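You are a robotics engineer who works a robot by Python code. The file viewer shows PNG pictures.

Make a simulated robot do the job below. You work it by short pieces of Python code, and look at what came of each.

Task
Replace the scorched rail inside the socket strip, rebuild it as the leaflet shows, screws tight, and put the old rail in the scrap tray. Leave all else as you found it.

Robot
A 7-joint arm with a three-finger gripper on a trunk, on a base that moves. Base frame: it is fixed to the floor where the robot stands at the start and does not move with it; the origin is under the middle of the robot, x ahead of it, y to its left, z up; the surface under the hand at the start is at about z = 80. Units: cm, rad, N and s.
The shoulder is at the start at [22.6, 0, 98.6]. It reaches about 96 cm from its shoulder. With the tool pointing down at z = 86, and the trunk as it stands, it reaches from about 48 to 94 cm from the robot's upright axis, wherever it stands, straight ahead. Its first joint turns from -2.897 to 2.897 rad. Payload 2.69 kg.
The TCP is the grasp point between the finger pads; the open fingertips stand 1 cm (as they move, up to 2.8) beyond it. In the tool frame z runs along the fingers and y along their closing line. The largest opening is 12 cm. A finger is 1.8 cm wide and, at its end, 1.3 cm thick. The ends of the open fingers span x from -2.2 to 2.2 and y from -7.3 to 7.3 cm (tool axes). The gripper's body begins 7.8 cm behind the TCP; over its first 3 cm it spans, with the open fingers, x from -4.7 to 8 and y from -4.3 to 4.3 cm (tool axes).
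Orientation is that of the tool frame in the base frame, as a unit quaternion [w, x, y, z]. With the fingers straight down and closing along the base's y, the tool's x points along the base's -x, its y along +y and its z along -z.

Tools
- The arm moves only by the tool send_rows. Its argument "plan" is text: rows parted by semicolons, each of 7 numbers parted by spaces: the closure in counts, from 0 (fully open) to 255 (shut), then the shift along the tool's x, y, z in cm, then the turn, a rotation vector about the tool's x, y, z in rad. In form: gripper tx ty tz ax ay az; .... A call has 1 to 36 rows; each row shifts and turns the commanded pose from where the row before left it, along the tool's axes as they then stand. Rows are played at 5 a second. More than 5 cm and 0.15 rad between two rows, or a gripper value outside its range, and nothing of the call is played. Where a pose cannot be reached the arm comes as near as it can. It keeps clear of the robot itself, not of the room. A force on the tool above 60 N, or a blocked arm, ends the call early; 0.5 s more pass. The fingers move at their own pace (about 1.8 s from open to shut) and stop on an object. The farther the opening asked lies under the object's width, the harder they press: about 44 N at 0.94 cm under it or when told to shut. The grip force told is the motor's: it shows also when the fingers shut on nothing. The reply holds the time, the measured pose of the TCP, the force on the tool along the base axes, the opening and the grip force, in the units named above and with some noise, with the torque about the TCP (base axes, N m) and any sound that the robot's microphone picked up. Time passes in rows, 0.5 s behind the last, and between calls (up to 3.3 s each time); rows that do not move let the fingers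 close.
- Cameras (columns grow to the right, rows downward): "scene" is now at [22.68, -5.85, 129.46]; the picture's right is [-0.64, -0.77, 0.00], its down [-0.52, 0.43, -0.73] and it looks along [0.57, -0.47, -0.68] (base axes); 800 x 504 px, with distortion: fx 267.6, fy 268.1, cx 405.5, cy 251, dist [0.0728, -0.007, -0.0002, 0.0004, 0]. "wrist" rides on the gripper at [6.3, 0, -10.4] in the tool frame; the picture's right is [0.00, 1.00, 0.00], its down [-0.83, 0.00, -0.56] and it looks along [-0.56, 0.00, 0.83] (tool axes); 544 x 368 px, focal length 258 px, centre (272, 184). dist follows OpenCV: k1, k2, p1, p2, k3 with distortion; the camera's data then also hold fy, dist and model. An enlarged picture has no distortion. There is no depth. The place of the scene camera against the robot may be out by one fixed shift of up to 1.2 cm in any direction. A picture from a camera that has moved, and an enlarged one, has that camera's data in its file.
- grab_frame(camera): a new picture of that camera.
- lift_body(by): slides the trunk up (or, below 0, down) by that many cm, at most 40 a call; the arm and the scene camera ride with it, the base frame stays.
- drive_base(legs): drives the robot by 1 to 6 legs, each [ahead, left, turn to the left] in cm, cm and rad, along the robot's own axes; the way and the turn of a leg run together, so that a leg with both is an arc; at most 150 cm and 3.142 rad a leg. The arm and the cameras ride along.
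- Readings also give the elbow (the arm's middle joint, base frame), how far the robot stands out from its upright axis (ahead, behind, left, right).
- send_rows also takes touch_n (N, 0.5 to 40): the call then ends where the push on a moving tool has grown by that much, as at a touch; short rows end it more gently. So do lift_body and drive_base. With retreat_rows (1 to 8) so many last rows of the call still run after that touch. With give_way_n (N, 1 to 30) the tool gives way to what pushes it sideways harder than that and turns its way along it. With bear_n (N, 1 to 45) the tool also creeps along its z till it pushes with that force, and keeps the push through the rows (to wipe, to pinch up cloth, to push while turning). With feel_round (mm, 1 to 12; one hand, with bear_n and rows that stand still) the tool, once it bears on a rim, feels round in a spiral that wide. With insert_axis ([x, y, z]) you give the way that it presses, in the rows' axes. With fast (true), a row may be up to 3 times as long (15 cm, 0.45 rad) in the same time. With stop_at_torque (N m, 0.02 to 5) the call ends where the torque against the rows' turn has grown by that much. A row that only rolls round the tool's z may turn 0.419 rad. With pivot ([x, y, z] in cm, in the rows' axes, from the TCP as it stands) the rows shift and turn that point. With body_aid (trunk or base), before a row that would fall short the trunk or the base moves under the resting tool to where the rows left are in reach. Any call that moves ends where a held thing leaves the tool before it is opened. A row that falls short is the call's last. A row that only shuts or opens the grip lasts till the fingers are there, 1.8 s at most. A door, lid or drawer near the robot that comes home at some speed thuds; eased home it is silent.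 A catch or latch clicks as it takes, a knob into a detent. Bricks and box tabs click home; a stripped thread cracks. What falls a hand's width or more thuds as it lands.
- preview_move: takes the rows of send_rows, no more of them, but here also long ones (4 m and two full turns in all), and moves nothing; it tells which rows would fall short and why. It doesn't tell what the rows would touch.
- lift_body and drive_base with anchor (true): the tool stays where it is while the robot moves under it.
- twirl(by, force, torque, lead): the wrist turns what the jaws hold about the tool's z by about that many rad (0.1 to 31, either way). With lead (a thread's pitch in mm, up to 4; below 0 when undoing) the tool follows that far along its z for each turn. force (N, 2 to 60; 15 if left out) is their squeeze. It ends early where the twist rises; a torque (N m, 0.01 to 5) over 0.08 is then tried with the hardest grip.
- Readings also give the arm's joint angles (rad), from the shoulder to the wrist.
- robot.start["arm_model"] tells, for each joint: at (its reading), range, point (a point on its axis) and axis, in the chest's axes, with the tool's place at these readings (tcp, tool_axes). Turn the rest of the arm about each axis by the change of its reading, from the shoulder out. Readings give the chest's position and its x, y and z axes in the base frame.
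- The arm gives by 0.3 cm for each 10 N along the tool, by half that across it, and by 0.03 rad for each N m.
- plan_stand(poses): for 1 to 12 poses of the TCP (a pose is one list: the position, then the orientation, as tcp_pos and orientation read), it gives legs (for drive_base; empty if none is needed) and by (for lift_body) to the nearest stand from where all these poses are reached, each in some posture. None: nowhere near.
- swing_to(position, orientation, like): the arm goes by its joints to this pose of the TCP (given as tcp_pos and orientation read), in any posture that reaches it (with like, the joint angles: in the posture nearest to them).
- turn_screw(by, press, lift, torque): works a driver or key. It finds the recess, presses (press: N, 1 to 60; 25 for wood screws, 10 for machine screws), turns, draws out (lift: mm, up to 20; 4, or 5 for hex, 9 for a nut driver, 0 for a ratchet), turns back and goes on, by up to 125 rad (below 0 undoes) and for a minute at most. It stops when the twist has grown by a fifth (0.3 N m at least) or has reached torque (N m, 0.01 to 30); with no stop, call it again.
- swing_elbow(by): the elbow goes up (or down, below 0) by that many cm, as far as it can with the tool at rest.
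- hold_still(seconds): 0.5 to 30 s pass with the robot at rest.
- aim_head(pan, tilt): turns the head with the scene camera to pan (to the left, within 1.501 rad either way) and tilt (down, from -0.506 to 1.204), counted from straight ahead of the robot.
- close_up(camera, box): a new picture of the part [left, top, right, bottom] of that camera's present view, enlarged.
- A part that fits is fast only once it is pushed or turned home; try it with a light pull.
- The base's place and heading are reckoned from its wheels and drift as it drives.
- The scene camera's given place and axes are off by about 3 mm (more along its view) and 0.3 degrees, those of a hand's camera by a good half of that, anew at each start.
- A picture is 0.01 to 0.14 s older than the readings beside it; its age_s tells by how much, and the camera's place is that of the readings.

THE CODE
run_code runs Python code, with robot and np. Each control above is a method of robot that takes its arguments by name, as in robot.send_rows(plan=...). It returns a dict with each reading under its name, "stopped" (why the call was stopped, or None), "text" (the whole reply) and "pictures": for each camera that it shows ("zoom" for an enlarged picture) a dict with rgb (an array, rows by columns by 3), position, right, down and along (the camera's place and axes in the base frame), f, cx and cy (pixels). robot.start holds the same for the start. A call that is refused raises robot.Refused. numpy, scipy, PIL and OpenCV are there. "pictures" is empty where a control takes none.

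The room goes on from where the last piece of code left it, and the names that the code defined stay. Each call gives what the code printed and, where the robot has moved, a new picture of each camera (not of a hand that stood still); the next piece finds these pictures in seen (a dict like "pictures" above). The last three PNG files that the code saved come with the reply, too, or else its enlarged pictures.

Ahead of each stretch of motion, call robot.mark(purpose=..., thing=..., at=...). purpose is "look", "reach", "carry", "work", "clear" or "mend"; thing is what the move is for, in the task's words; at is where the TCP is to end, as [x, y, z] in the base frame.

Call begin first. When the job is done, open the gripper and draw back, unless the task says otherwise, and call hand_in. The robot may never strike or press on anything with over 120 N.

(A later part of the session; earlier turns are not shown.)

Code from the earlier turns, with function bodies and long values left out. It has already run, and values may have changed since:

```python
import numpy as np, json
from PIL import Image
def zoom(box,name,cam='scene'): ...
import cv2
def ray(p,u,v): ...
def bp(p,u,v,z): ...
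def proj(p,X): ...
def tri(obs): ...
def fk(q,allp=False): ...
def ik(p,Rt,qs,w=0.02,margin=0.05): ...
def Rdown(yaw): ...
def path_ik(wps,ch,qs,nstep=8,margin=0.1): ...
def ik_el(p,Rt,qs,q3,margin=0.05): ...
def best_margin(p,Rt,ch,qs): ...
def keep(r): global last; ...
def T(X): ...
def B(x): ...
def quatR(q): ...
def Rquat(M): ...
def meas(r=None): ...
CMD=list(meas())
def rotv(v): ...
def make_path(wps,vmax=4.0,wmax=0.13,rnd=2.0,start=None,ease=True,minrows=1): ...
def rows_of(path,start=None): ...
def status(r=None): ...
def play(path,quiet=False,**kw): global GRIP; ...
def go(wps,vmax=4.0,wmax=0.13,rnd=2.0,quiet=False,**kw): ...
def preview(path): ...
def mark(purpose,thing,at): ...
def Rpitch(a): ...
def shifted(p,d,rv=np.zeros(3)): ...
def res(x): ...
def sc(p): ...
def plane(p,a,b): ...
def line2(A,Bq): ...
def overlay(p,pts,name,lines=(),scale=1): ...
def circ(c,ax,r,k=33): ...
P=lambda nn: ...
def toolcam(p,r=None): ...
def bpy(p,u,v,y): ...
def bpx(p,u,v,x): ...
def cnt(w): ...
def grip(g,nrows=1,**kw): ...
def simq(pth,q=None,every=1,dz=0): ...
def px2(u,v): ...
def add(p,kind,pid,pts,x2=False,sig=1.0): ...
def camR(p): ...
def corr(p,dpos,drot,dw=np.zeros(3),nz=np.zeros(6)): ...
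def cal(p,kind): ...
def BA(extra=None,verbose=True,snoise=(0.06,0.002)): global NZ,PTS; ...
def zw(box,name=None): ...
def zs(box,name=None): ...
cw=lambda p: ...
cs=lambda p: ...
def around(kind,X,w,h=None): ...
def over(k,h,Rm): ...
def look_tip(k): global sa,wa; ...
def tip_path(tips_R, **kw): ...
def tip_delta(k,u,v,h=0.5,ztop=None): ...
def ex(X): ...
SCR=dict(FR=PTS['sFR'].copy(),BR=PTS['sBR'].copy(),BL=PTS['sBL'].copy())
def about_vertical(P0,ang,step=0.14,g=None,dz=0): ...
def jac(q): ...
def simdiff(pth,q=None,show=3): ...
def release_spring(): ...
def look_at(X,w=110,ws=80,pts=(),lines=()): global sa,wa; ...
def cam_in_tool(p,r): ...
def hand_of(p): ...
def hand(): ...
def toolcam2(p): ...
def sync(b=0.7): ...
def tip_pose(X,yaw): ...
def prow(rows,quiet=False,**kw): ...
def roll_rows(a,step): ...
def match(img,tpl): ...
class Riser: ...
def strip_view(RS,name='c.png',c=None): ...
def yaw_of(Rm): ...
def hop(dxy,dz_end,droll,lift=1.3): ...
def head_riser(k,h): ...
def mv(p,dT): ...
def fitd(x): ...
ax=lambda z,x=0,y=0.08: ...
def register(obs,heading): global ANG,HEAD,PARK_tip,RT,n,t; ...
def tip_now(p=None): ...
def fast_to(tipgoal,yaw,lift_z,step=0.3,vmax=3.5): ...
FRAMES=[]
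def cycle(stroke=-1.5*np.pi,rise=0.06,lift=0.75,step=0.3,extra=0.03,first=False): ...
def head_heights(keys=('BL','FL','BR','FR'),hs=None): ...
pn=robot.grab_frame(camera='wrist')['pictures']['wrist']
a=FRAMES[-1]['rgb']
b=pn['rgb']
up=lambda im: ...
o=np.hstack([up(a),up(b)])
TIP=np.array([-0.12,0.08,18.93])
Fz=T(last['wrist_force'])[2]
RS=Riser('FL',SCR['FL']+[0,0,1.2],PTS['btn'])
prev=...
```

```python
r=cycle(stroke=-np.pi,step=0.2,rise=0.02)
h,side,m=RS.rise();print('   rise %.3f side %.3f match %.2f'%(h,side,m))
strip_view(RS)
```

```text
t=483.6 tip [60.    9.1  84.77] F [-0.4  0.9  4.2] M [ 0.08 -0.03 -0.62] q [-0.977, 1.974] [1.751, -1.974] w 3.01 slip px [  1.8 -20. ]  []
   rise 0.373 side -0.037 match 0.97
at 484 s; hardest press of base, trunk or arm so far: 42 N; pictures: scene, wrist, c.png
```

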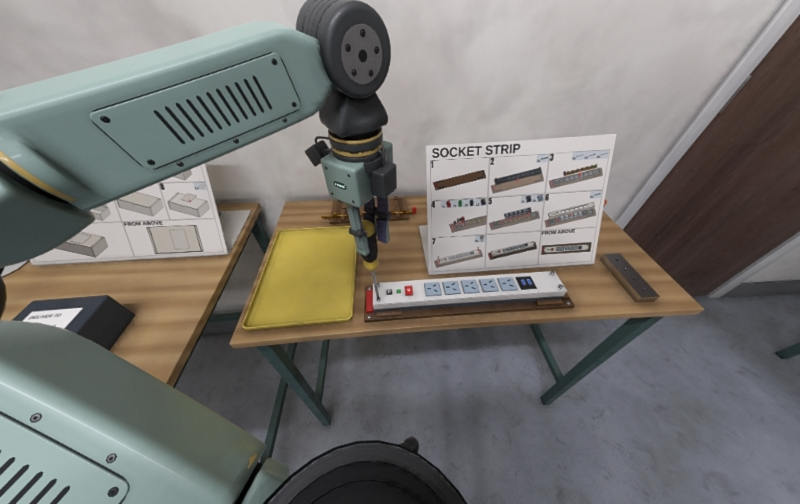

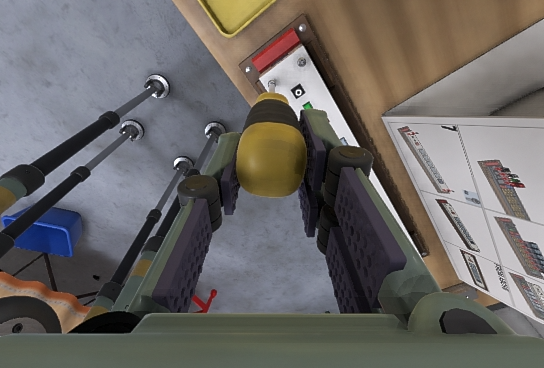

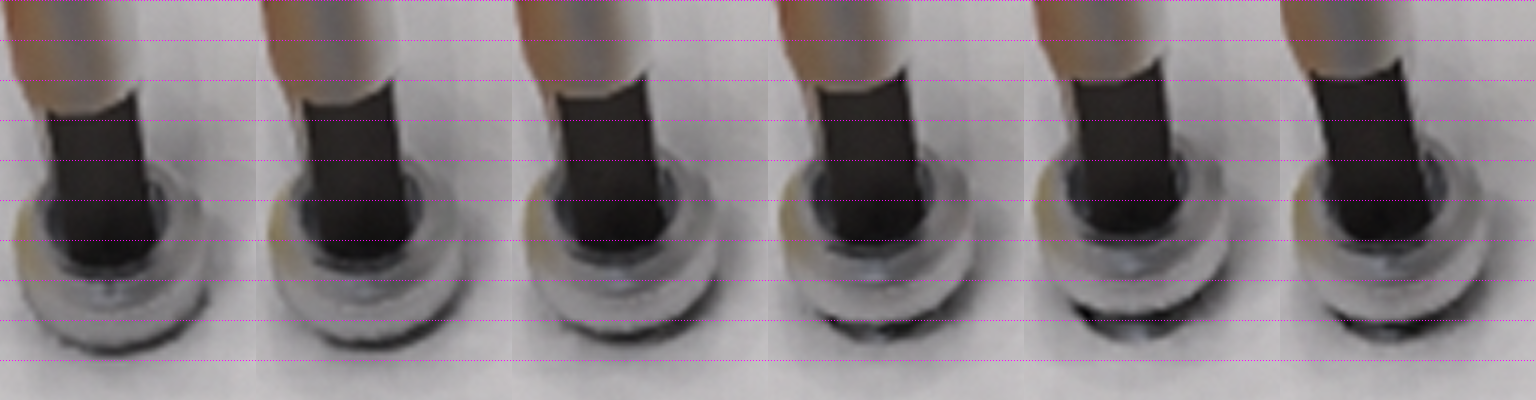

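```python
print(last['text'])
w7=zw([190,50,360,215]);tp,Rm=hand_of(w7);ax=lambda z,x=0,y=0.08:tp+Rm@np.array([x,y,z])
L=[circ(ax(-0.7,0.8),Rm[:,2],1.62),circ(ax(7.5,0.45),Rm[:,2],1.25)]
overlay(cw(w7),[ax(18.9)],'a.png',L,2)
sa=zs(around('s',SCR['FL']+[0,0,6],110),'b.png')
head_heights()
```

```text
time_s: 483.6
tcp_pos: [59.13, -14.63, 103.59]
orientation: [0.0, 0.96, 0.28, 0.002]
wrist_force: [0.0, 1.0, 4.2]
torque: [0.06, -0.06, -0.62]
gripper_width: 3.01
grip_force: 43.7
joint angles: [-0.977, 1.974, 1.108, 2.058, 0.993, 1.751, -1.974]
elbow: [50.37, 19.66, 118.69]
joints allow a turn about the tool's z of: [5.061, -1.047]
trunk travel left (down, up): [-60.9, 0.5]
robot x, y, heading: [3.28, 2.47, -0.182]
stands out: [65.1, 30.6, 31.6, 30.6]
chest position: [15.7, 0.23, 103.35]
chest axes: [[0.984, -0.1781, 0.0003], [0.1781, 0.984, 0.0001], [-0.0003, 0.0, 1.0]]
head pan, tilt: [-0.3, 0.801]
hardest press of base, trunk or arm so far: 42 N
at 484 s; hardest press of base, trunk or arm so far: 42 N; pictures: a.png, b.png, c.png
```

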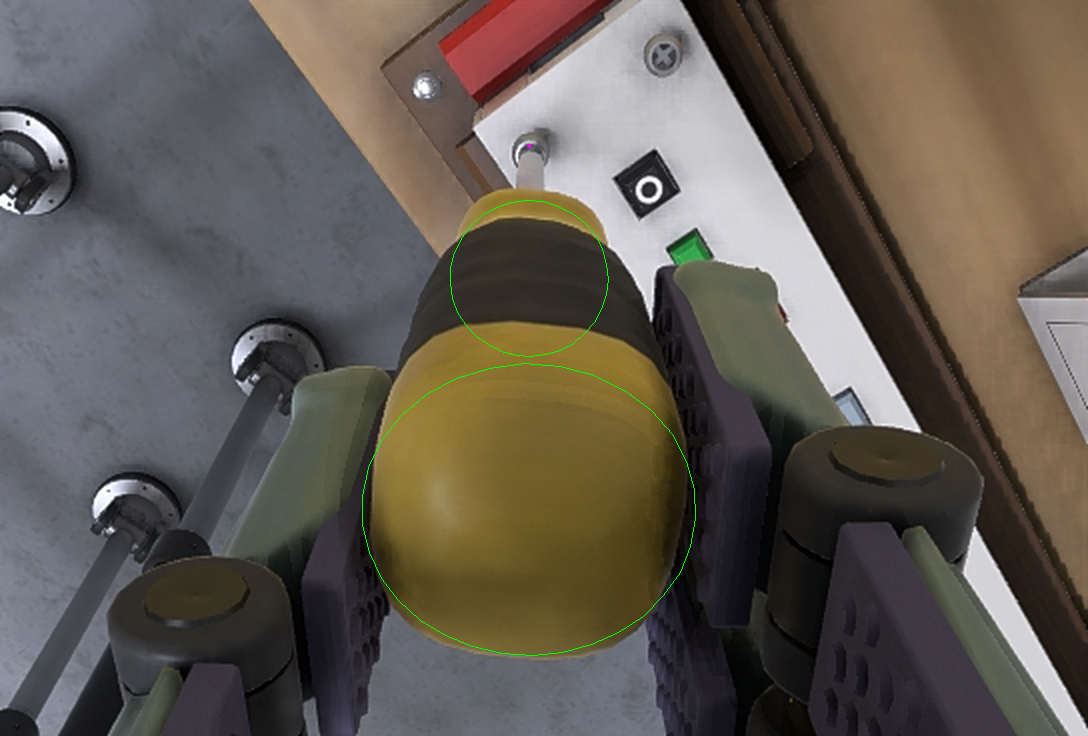

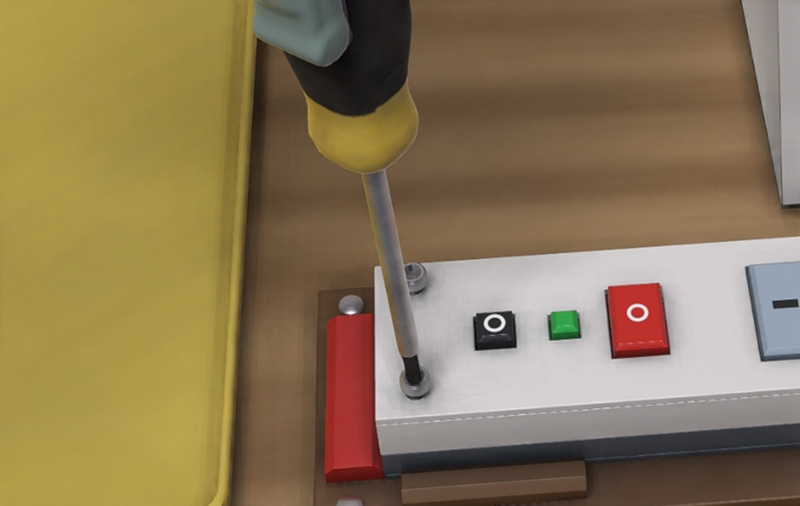

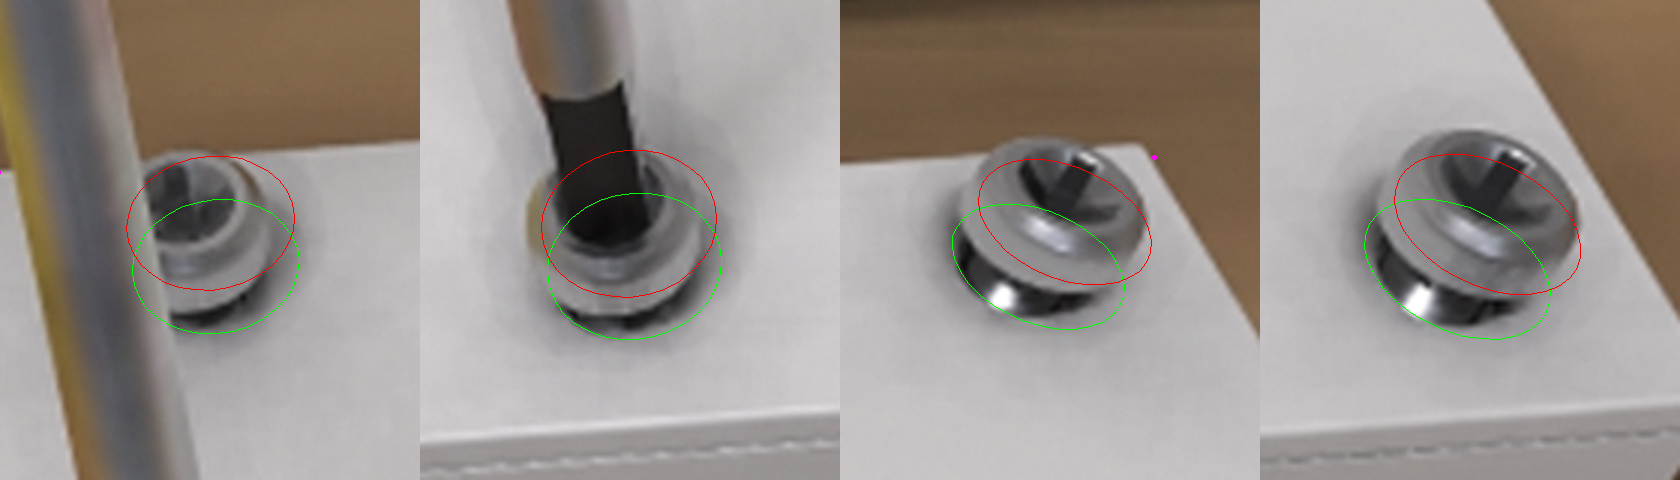

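```python
mark('mend','screw',CMD[0])
prow([(0,0.03),(0,0.03)])
prow([(0,0.05)]*6,stop_at_torque=0.25)
w7=zw([190,50,360,215],'a.png')
head_heights()
```

```text
t=484.2 tcp [ 60.2    9.34 103.71] cmd [ 60.03   9.25 103.38] rot err [-0.005 -0.004  0.001] F [-0.5 -0.2  4.8] M [-0.08  0.05  0.01] w 3.01 gf 43.6 stop None
   q [-0.979, 1.963, 1.103, 2.058, 0.997, 1.756, -1.941] elbow [ 39.  38. 119.] trunk [-60.9, 0.5]
   >> joints allow a turn about the tool's z of: [5.061, -1.047] | hardest press of base, trunk or arm so far: 42 N
t=485.6 tcp [ 60.2    9.3  103.71] cmd [ 60.07   9.24 103.38] rot err [-0.006 -0.006  0.007] F [-0.1 -0.9  5.1] M [-0.04  0.02  0.01] w 3.01 gf 43.5 stop None
   q [-0.944, 1.901, 1.07, 2.059, 1.033, 1.815, -1.688] elbow [ 41.  38. 116.] trunk [-60.9, 0.5]
   >> joints allow a turn about the tool's z of: [4.712, -1.396] | hardest press of base, trunk or arm so far: 42 N
at 486 s; hardest press of base, trunk or arm so far: 42 N; pictures: scene, wrist, a.png, c.png
```

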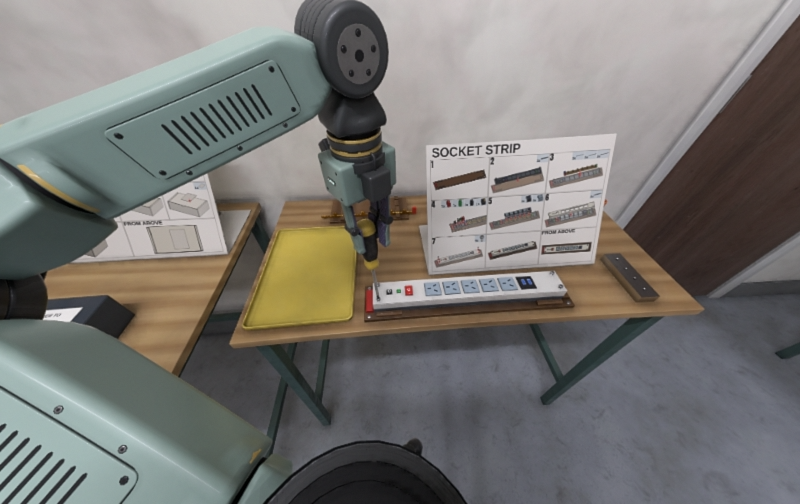

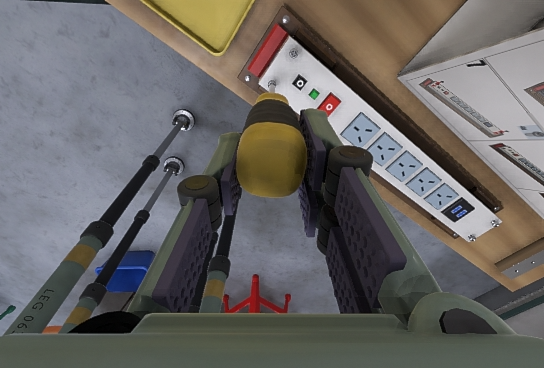

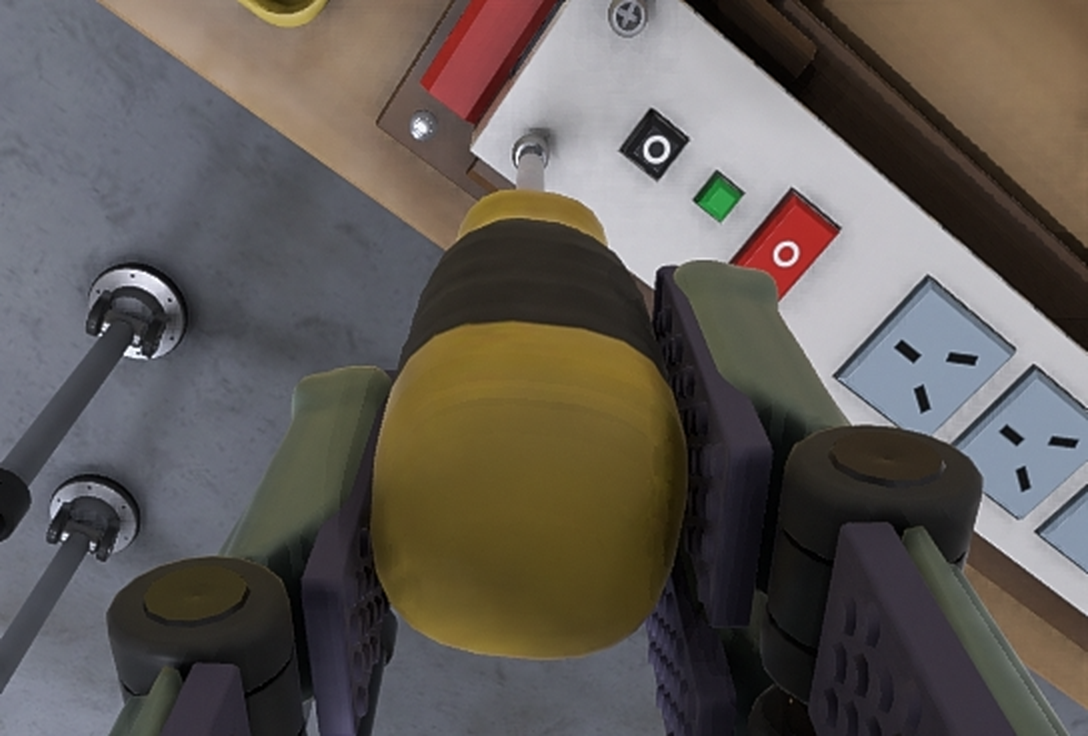

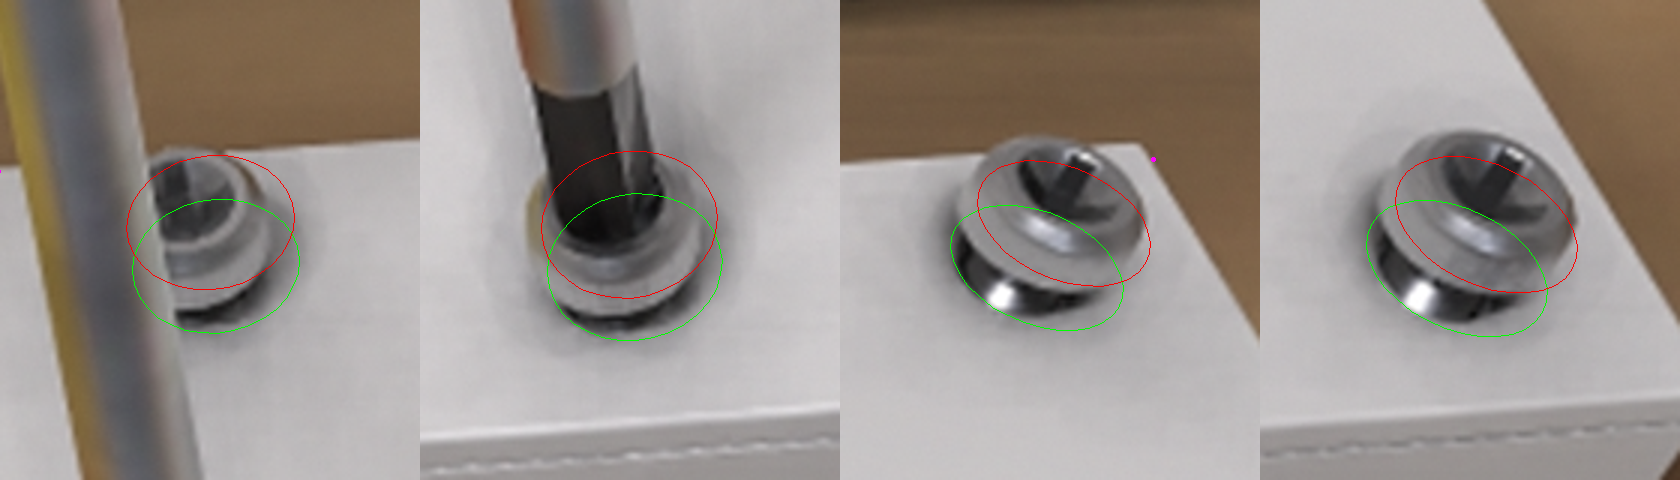

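```python
y0=yaw_of(hand()[1])
prow([(-0.1,0)]+[(0,-0.05)]*16,stop_at_torque=0.18)
print('rolled',(yaw_of(hand()[1])-y0+np.pi)%(2*np.pi)-np.pi)
head_heights()
```

```text
t=489.4 tcp [ 60.01   9.18 103.63] cmd [ 59.96   9.24 103.48] rot err [ 0.001 -0.001  0.002] F [0.  0.  6.3] M [ 0.03 -0.04  0.  ] w 3.01 gf 43.7 stop None
   q [-1.0, 2.005, 1.121, 2.063, 0.974, 1.719, -2.419] elbow [ 38.  37. 120.] trunk [-60.9, 0.5]
   >> joints allow a turn about the tool's z of: [5.585, -0.698] | hardest press of base, trunk or arm so far: 42 N
rolled 0.7936225191132329
at 489 s; hardest press of base, trunk or arm so far: 42 N; pictures: scene, wrist, c.png
```

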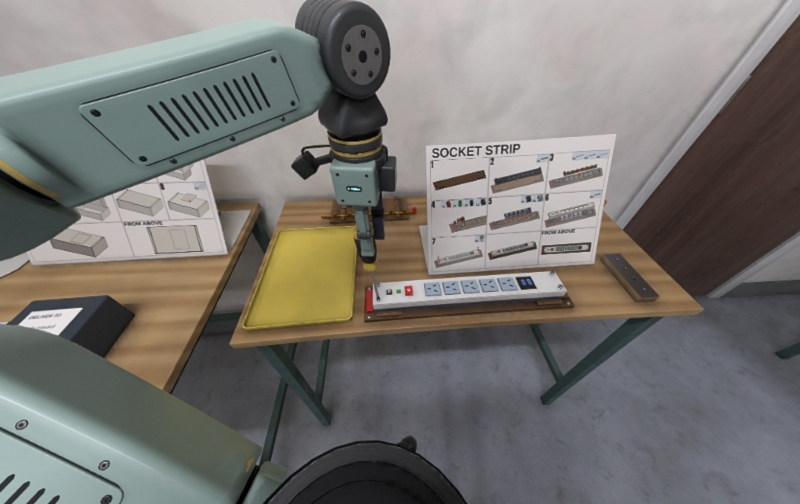

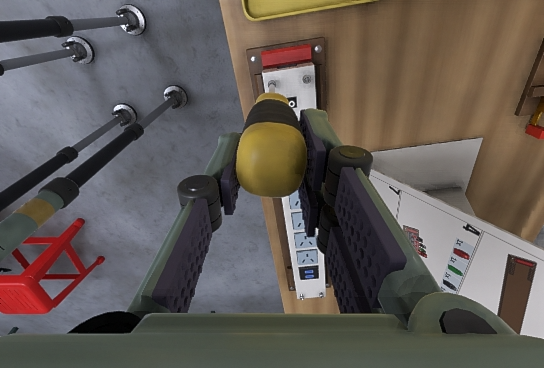

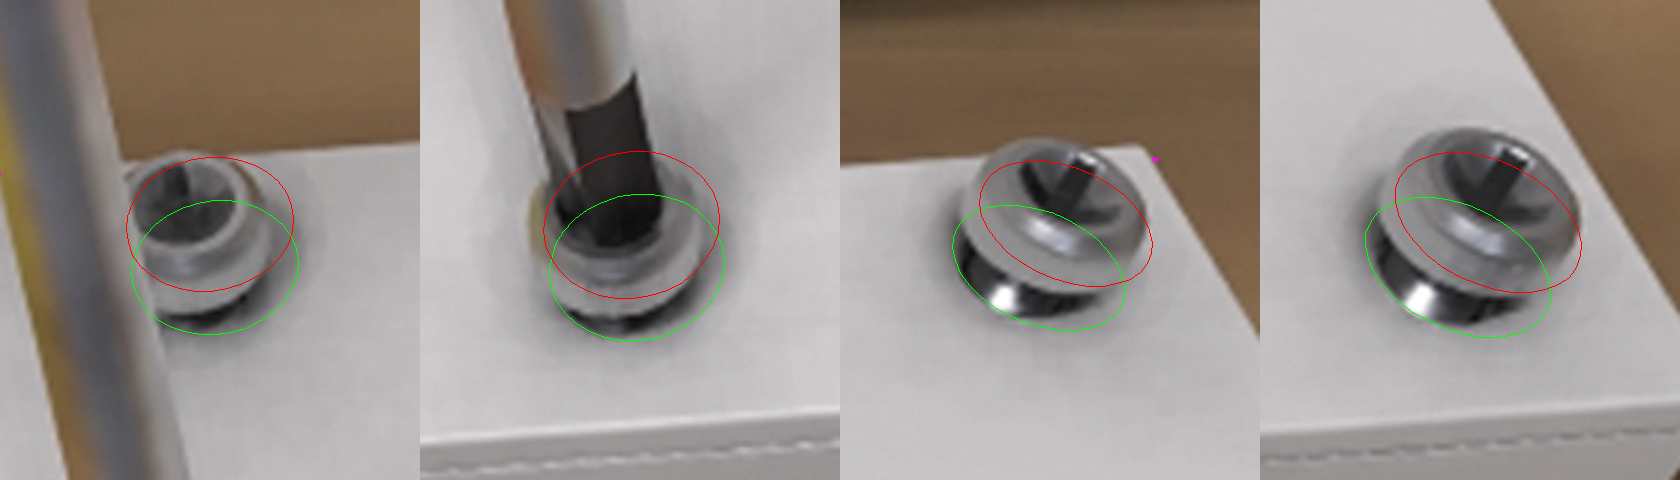

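```python
mark('clear','screw',CMD[0]+[0,0,2.2])
prow([(-0.15,0),(-0.2,0),(-0.25,0),(-0.4,0),(-0.6,0),(-0.6,0)])
sync()
w7=zw([190,50,360,215],'a.png');head_heights()
RP3=rotv([0,0,-0.043])@Rpitch(0.012)
pP=np.array([52.1,-54.9,80.85])
wps=[((60,-10,106),Rdown(3.7)),((58.5,-33,105.5),Rdown(3.0)),((57,-43,103.5),rotv([0,0,-0.15])@Rpitch(1.15)),((54,-52.5,94),rotv([0,0,-0.05])@Rpitch(0.42)),(pP+[0.2,0,4.5],rotv([0,0,-0.045])@Rpitch(0.05)),(pP+[0,0,1.3],RP3)]
pth=make_path(wps,rnd=3,wmax=0.13)
qq=simdiff(pth,show=3)
print([ (p+Rm@TIP).round(1).tolist() for p,Rm,g in pth[::2]])
preview(pth);
```

```text
t=491.0 tcp [ 59.97   9.17 105.79] cmd [ 59.96   9.24 105.68] rot err [-0.    -0.     0.002] F [-0.4 -0.8 -1.2] M [-0.03 -0.07 -0.02] w 3.01 gf 43.7 stop None
   q [-1.0, 2.032, 1.087, 2.023, 0.939, 1.751, -2.409] elbow [ 38.  37. 121.] trunk [-60.9, 0.5]
   >> joints allow a turn about the tool's z of: [5.585, -0.698] | hardest press of base, trunk or arm so far: 42 N
0 [ 59.8   7.9 105.6] [-0.97  2.03  1.08  2.03  0.94  1.75 -2.39] [ 39.  36. 121.]
3 [ 59.9  -0.5 105.8] [-0.72  2.05  1.11  1.99  0.94  1.74 -2.22] [ 45.  32. 121.]
6 [ 60.   -9.3 106. ] [-0.44  2.05  1.17  1.9   0.98  1.75 -1.99] [ 51.  25. 121.]
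9 [ 59.3 -21.2 105.8] [-0.07  2.06  1.28  1.7   1.04  1.76 -1.77] [ 55.  14. 121.]
12 [ 58.4 -33.3 105.4] [ 0.31  2.03  1.41  1.42  1.16  1.78 -1.47] [ 56.   2. 120.]
15 [ 57.  -42.8 103.3] [ 0.57  2.1   1.6   1.43  1.47  1.65 -1.61] [ 52.  -6. 121.]
18 [ 55.4 -48.1  98.4] [ 0.81  2.08  1.86  1.48  1.79  1.63 -1.9 ] [ 49. -12. 120.]
21 [ 53.8 -52.8  92.7] [ 1.11  1.94  2.15  1.35  2.1   1.75 -2.12] [ 43. -20. 114.]
24 [ 52.2 -54.9  83.6] [ 1.34  1.67  2.4   1.09  2.33  1.84 -2.25] [ 38. -25. 104.]
25 [ 52.1 -54.9  82.1] [ 1.35  1.64  2.41  1.05  2.34  1.84 -2.26] [ 37. -25. 103.]
[[59.9, 7.8, 86.7], [59.9, 2.3, 86.8], [59.9, -3.5, 86.9], [59.9, -9.4, 87.0], [59.4, -17.3, 86.9], [58.9, -25.3, 86.7], [58.8, -33.4, 86.4], [62.7, -40.7, 85.9], [66.2, -46.0, 85.6], [69.0, -49.4, 85.3], [70.9, -52.5, 85.9], [71.5, -54.6, 85.2], [71.1, -55.8, 82.9]]
every row is in reach
at 491 s; hardest press of base, trunk or arm so far: 42 N; pictures: scene, wrist, a.png, c.png
```

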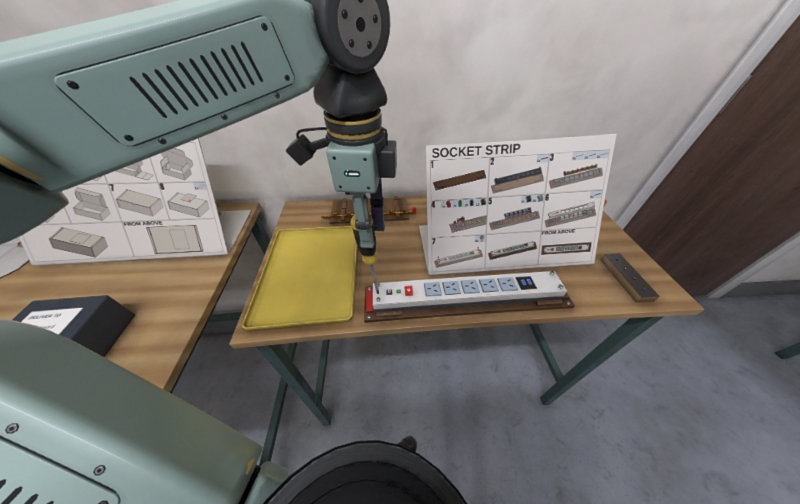

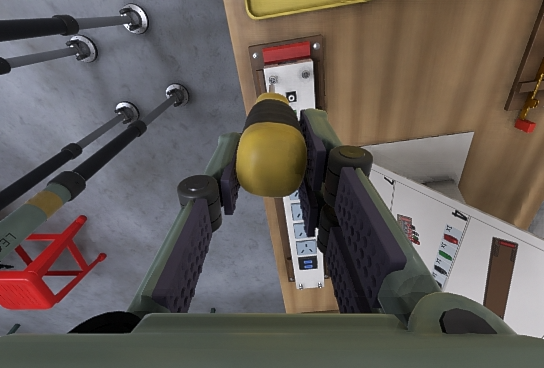

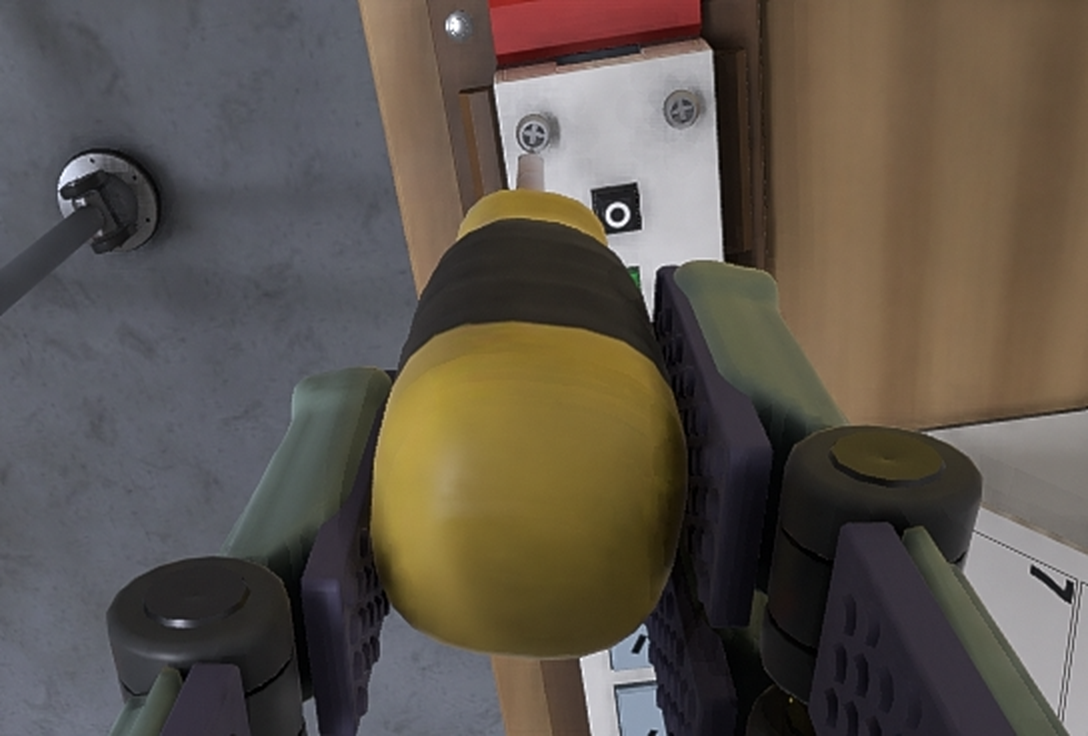

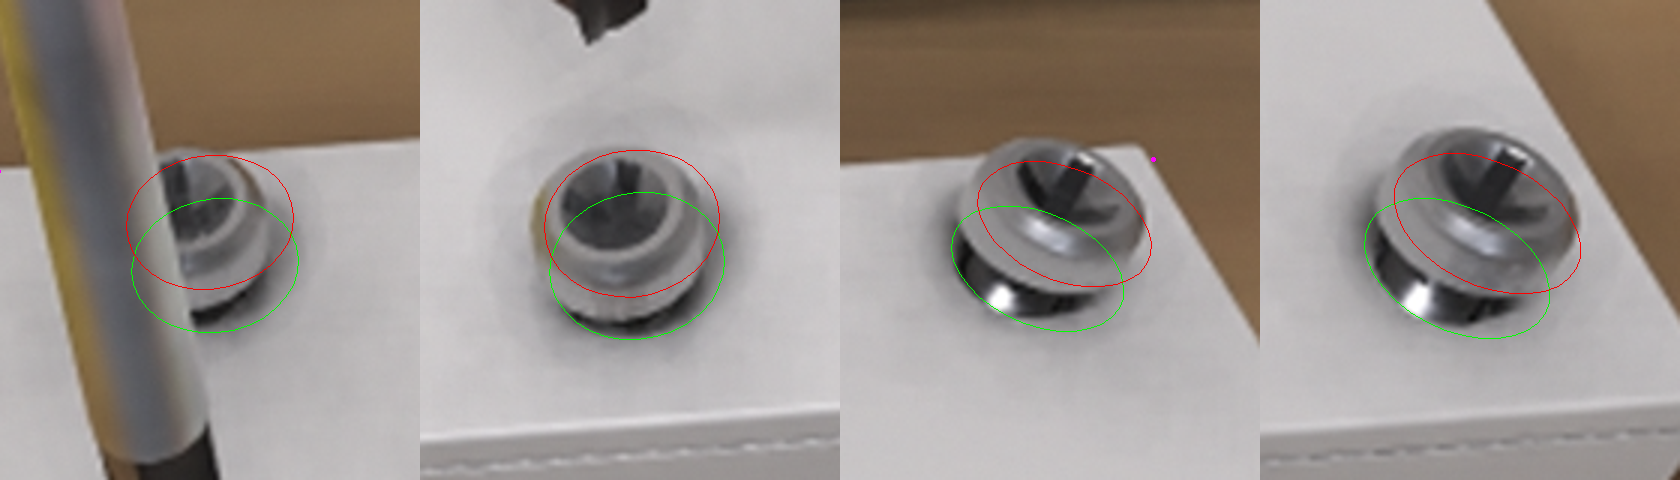

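```python
mark('carry','screwdriver',pP)
play(pth);sync();print(CMD[0])
w7=zw([190,50,360,215]);
overlay(cw(w7),[PTS[k] for k in('h1','h2','h3','h4','kNR')],'a.png',[[(55.05,-50,80),(55.05,-61,80)]],2)
```

```text
t=496.6 tcp [ 52.58 -55.04  82.37] cmd [ 52.1  -54.9   82.15] rot err [-0.003  0.002  0.004] F [ 0.4  0.3 -1.7] M [-0.    0.05  0.02] w 3.01 gf 43.7 stop None
   q [1.311, 1.614, 2.318, 1.052, 2.438, 1.868, -2.215] elbow [ 38. -25. 102.] trunk [-60.3, 1.1]
   >> joints allow a turn about the tool's z of: [5.236, -0.873] | hardest press of base, trunk or arm so far: 42 N
[ 52.355 -54.995  82.433]
at 497 s; hardest press of base, trunk or arm so far: 42 N; pictures: scene, wrist, a.png
```

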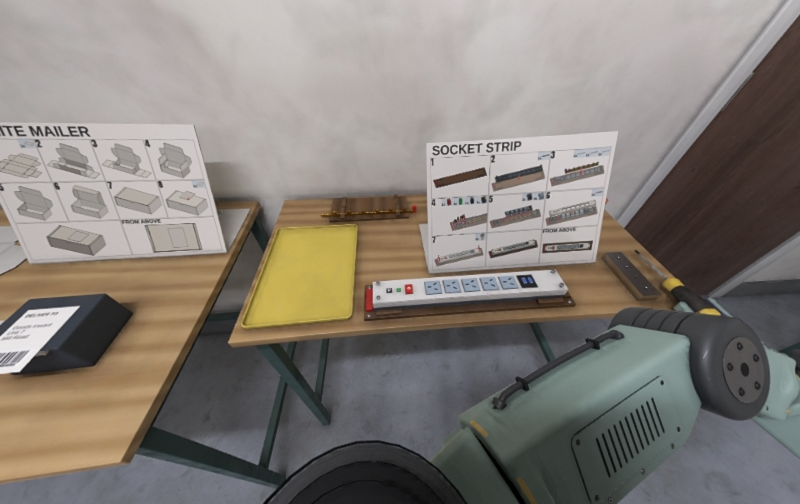

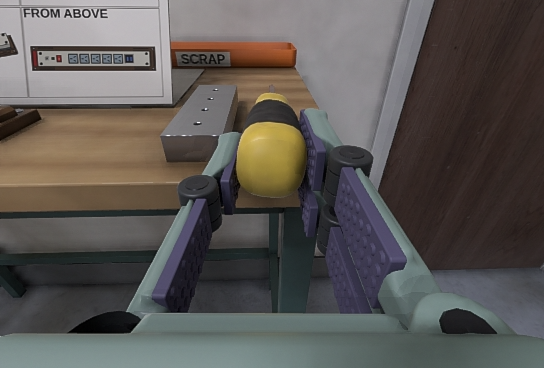

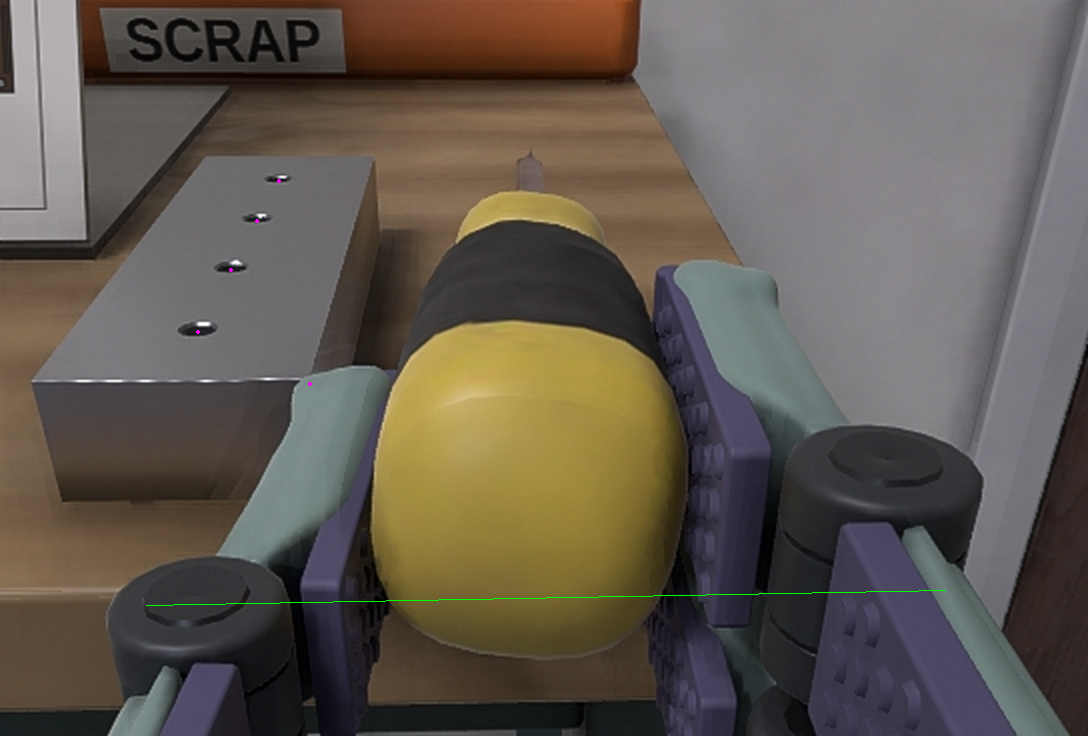

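```python
go([(pP+[0,0,0.6],RP3)],vmax=0.5,quiet=True)
go([(pP+[0,0,-0.45],RP3)],vmax=0.12,rnd=0,touch_n=2.0)
print(hand()[0])
sa=zs([620,235,740,330],'b.png')
```

```text
t=499.5 tcp [ 52.34 -54.98  81.01] cmd [ 52.34 -54.98  81.01] rot err [0. 0. 0.] F [-0.3 -0.3 -0.7] M [-0.02  0.09  0.  ] w 3.01 gf 43.8 stop stopped in row 7: the force on the tool changed by as much as was asked; the commanded pose now lies on the row's line, as far along as the tool got
   q [1.319, 1.59, 2.321, 1.035, 2.443, 1.866, -2.225] elbow [ 38. -25. 101.] trunk [-60.4, 0.9]
   >> joints allow a turn about the tool's z of: [5.236, -0.873] | hardest press of base, trunk or arm so far: 42 N | stopped in row 7: the force on the tool changed by as much as was asked; the commanded pose now lies on the row's line, as far along as the tool got
[ 51.879 -54.934  81.105]
at 500 s; hardest press of base, trunk or arm so far: 42 N; pictures: scene, wrist, b.png
```

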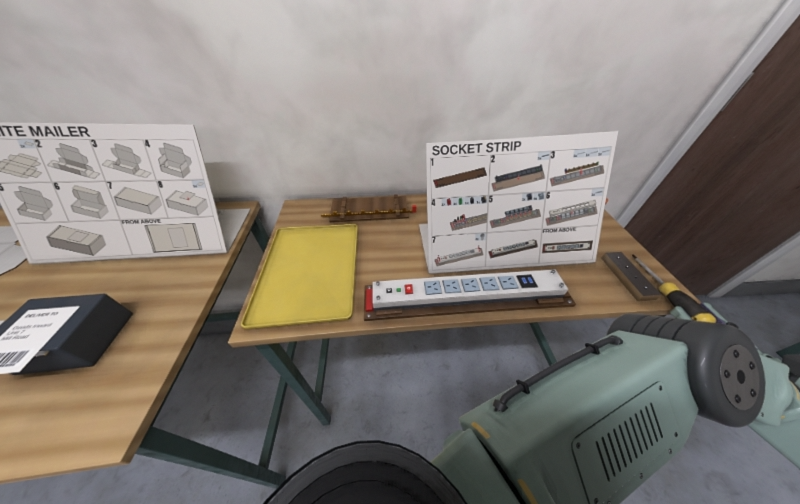

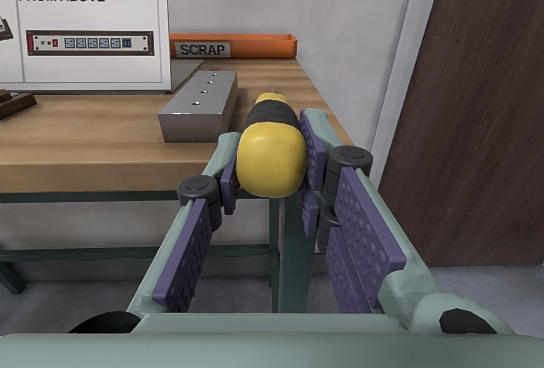

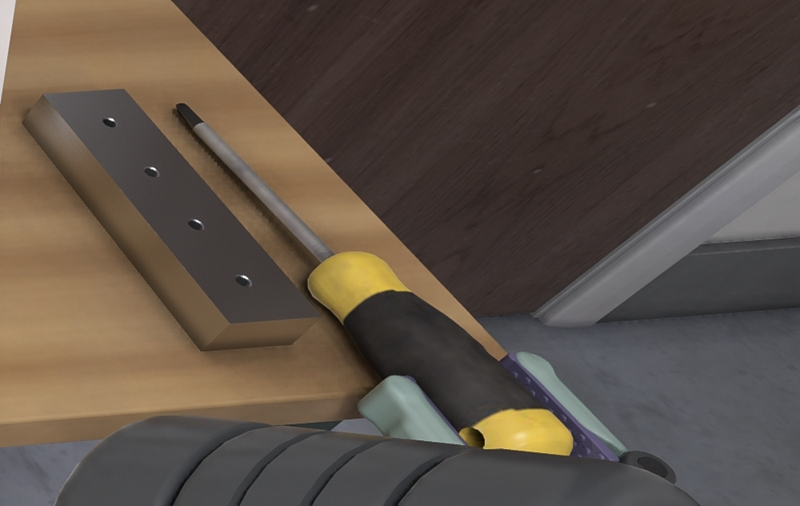

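```python
CMD[1]=RP3.copy()
go([(CMD[0]+[0.05,0,-0.45],RP3)],vmax=0.1,rnd=0,touch_n=3.0)
print(hand()[0])
```

```text
t=500.8 tcp [ 52.21 -55.05  81.11] cmd [ 52.21 -55.05  81.11] rot err [0. 0. 0.] F [-0.1 -0.1  0.3] M [-0.01 -0.03  0.02] w 3.01 gf 44.0 stop stopped in row 4: the force on the tool changed by as much as was asked; the commanded pose now lies on the row's line, as far along as the tool got
   q [1.323, 1.585, 2.325, 1.028, 2.449, 1.868, -2.227] elbow [ 38. -25. 101.] trunk [-60.4, 0.9]
   >> joints allow a turn about the tool's z of: [5.236, -0.873] | hardest press of base, trunk or arm so far: 42 N | stopped in row 4: the force on the tool changed by as much as was asked; the commanded pose now lies on the row's line, as far along as the tool got
[ 52.094 -55.028  80.991]
at 501 s; hardest press of base, trunk or arm so far: 42 N; pictures: scene, wrist
```

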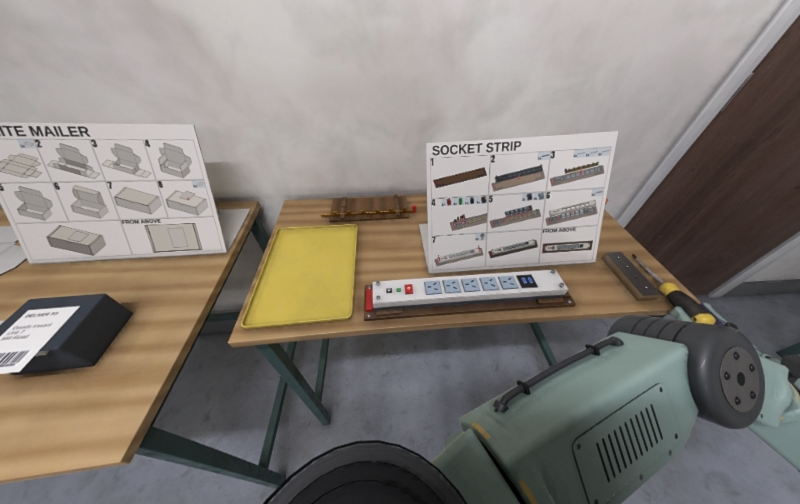

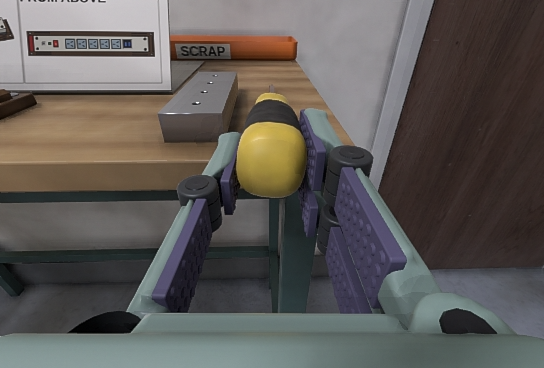

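```python
CMD[1]=RP3.copy()
mark('clear','screwdriver',CMD[0])
grip(cnt(3.55),1,quiet=True);grip(cnt(4.3),2)
W_park=robot.grab_frame(camera='wrist')['pictures']['wrist']
w_park=zw([190,50,360,215],'a.png');s_park=zs([620,235,740,330],'b.png')
```

```text
t=502.1 tcp [ 52.36 -54.93  80.96] cmd [ 52.21 -55.05  81.11] rot err [-0.003  0.003 -0.008] F [ 0.4 -0.5 -0.2] M [ 0.01 -0.01  0.04] w 4.27 gf 0.0 stop None
   q [1.312, 1.593, 2.321, 1.052, 2.447, 1.864, -2.234] elbow [ 38. -25. 101.] trunk [-60.4, 0.9]
   >> mean force: [0.21, -0.59, -0.03] | joints allow a turn about the tool's z of: [5.236, -0.873] | hardest press of base, trunk or arm so far: 42 N
at 502 s; hardest press of base, trunk or arm so far: 42 N; pictures: scene, wrist, a.png, b.png
```

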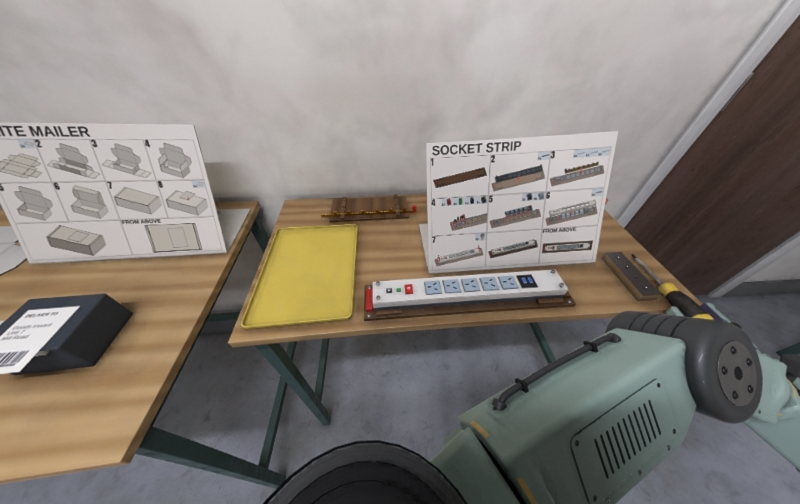

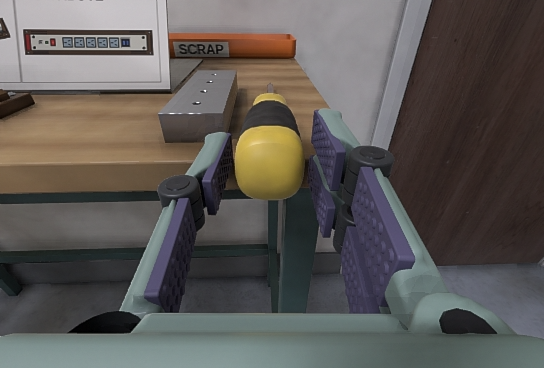

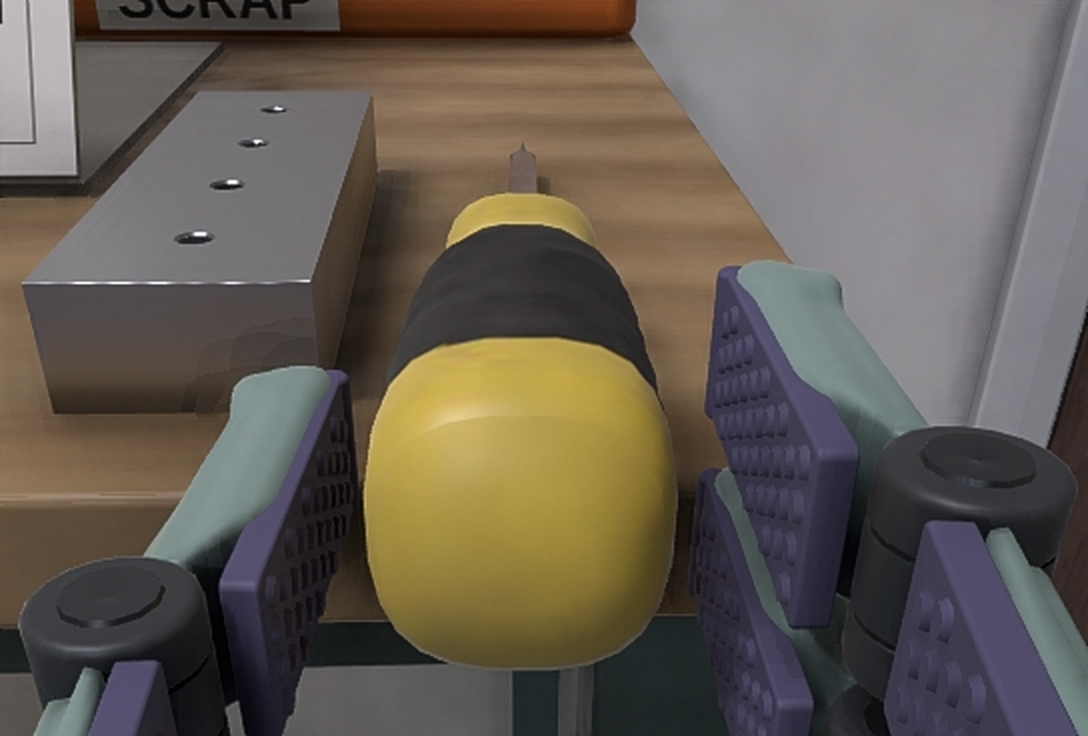

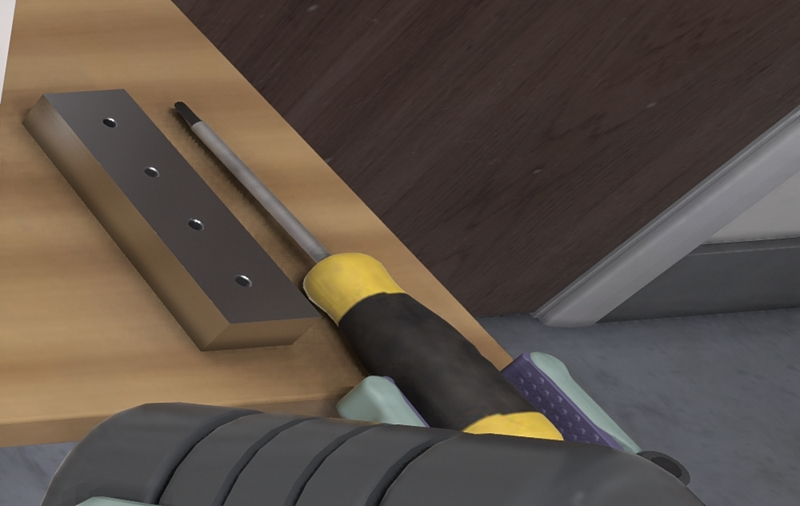

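```python
sT=zs([225,185,435,335],'a.png');sL=zs([355,255,475,325],'b.png');sR=zs([305,185,430,235],'c.png')
S3=robot.grab_frame(camera='scene')['pictures']['scene']
for nm,(u,v,z) in dict(o1=(130,462,80),o2=(260,202,80),leafR=(226,253,80),leafTop=(194,124,106),tabBL=(284,199,80),tabFL=(229,344,80)).items(): print(nm,T(bp(cs(S3),u,v,z)))
```

```text
o1 [38.277 45.699 80.   ]
o2 [103.6    46.318  80.   ]
leafR [81.054 48.567 80.   ]
leafTop [ 97.378  48.841 106.   ]
tabBL [104.789  39.228  80.   ]
tabFL [55.19  38.704 80.   ]
at 502 s; hardest press of base, trunk or arm so far: 42 N; pictures: a.png, b.png, c.png
```

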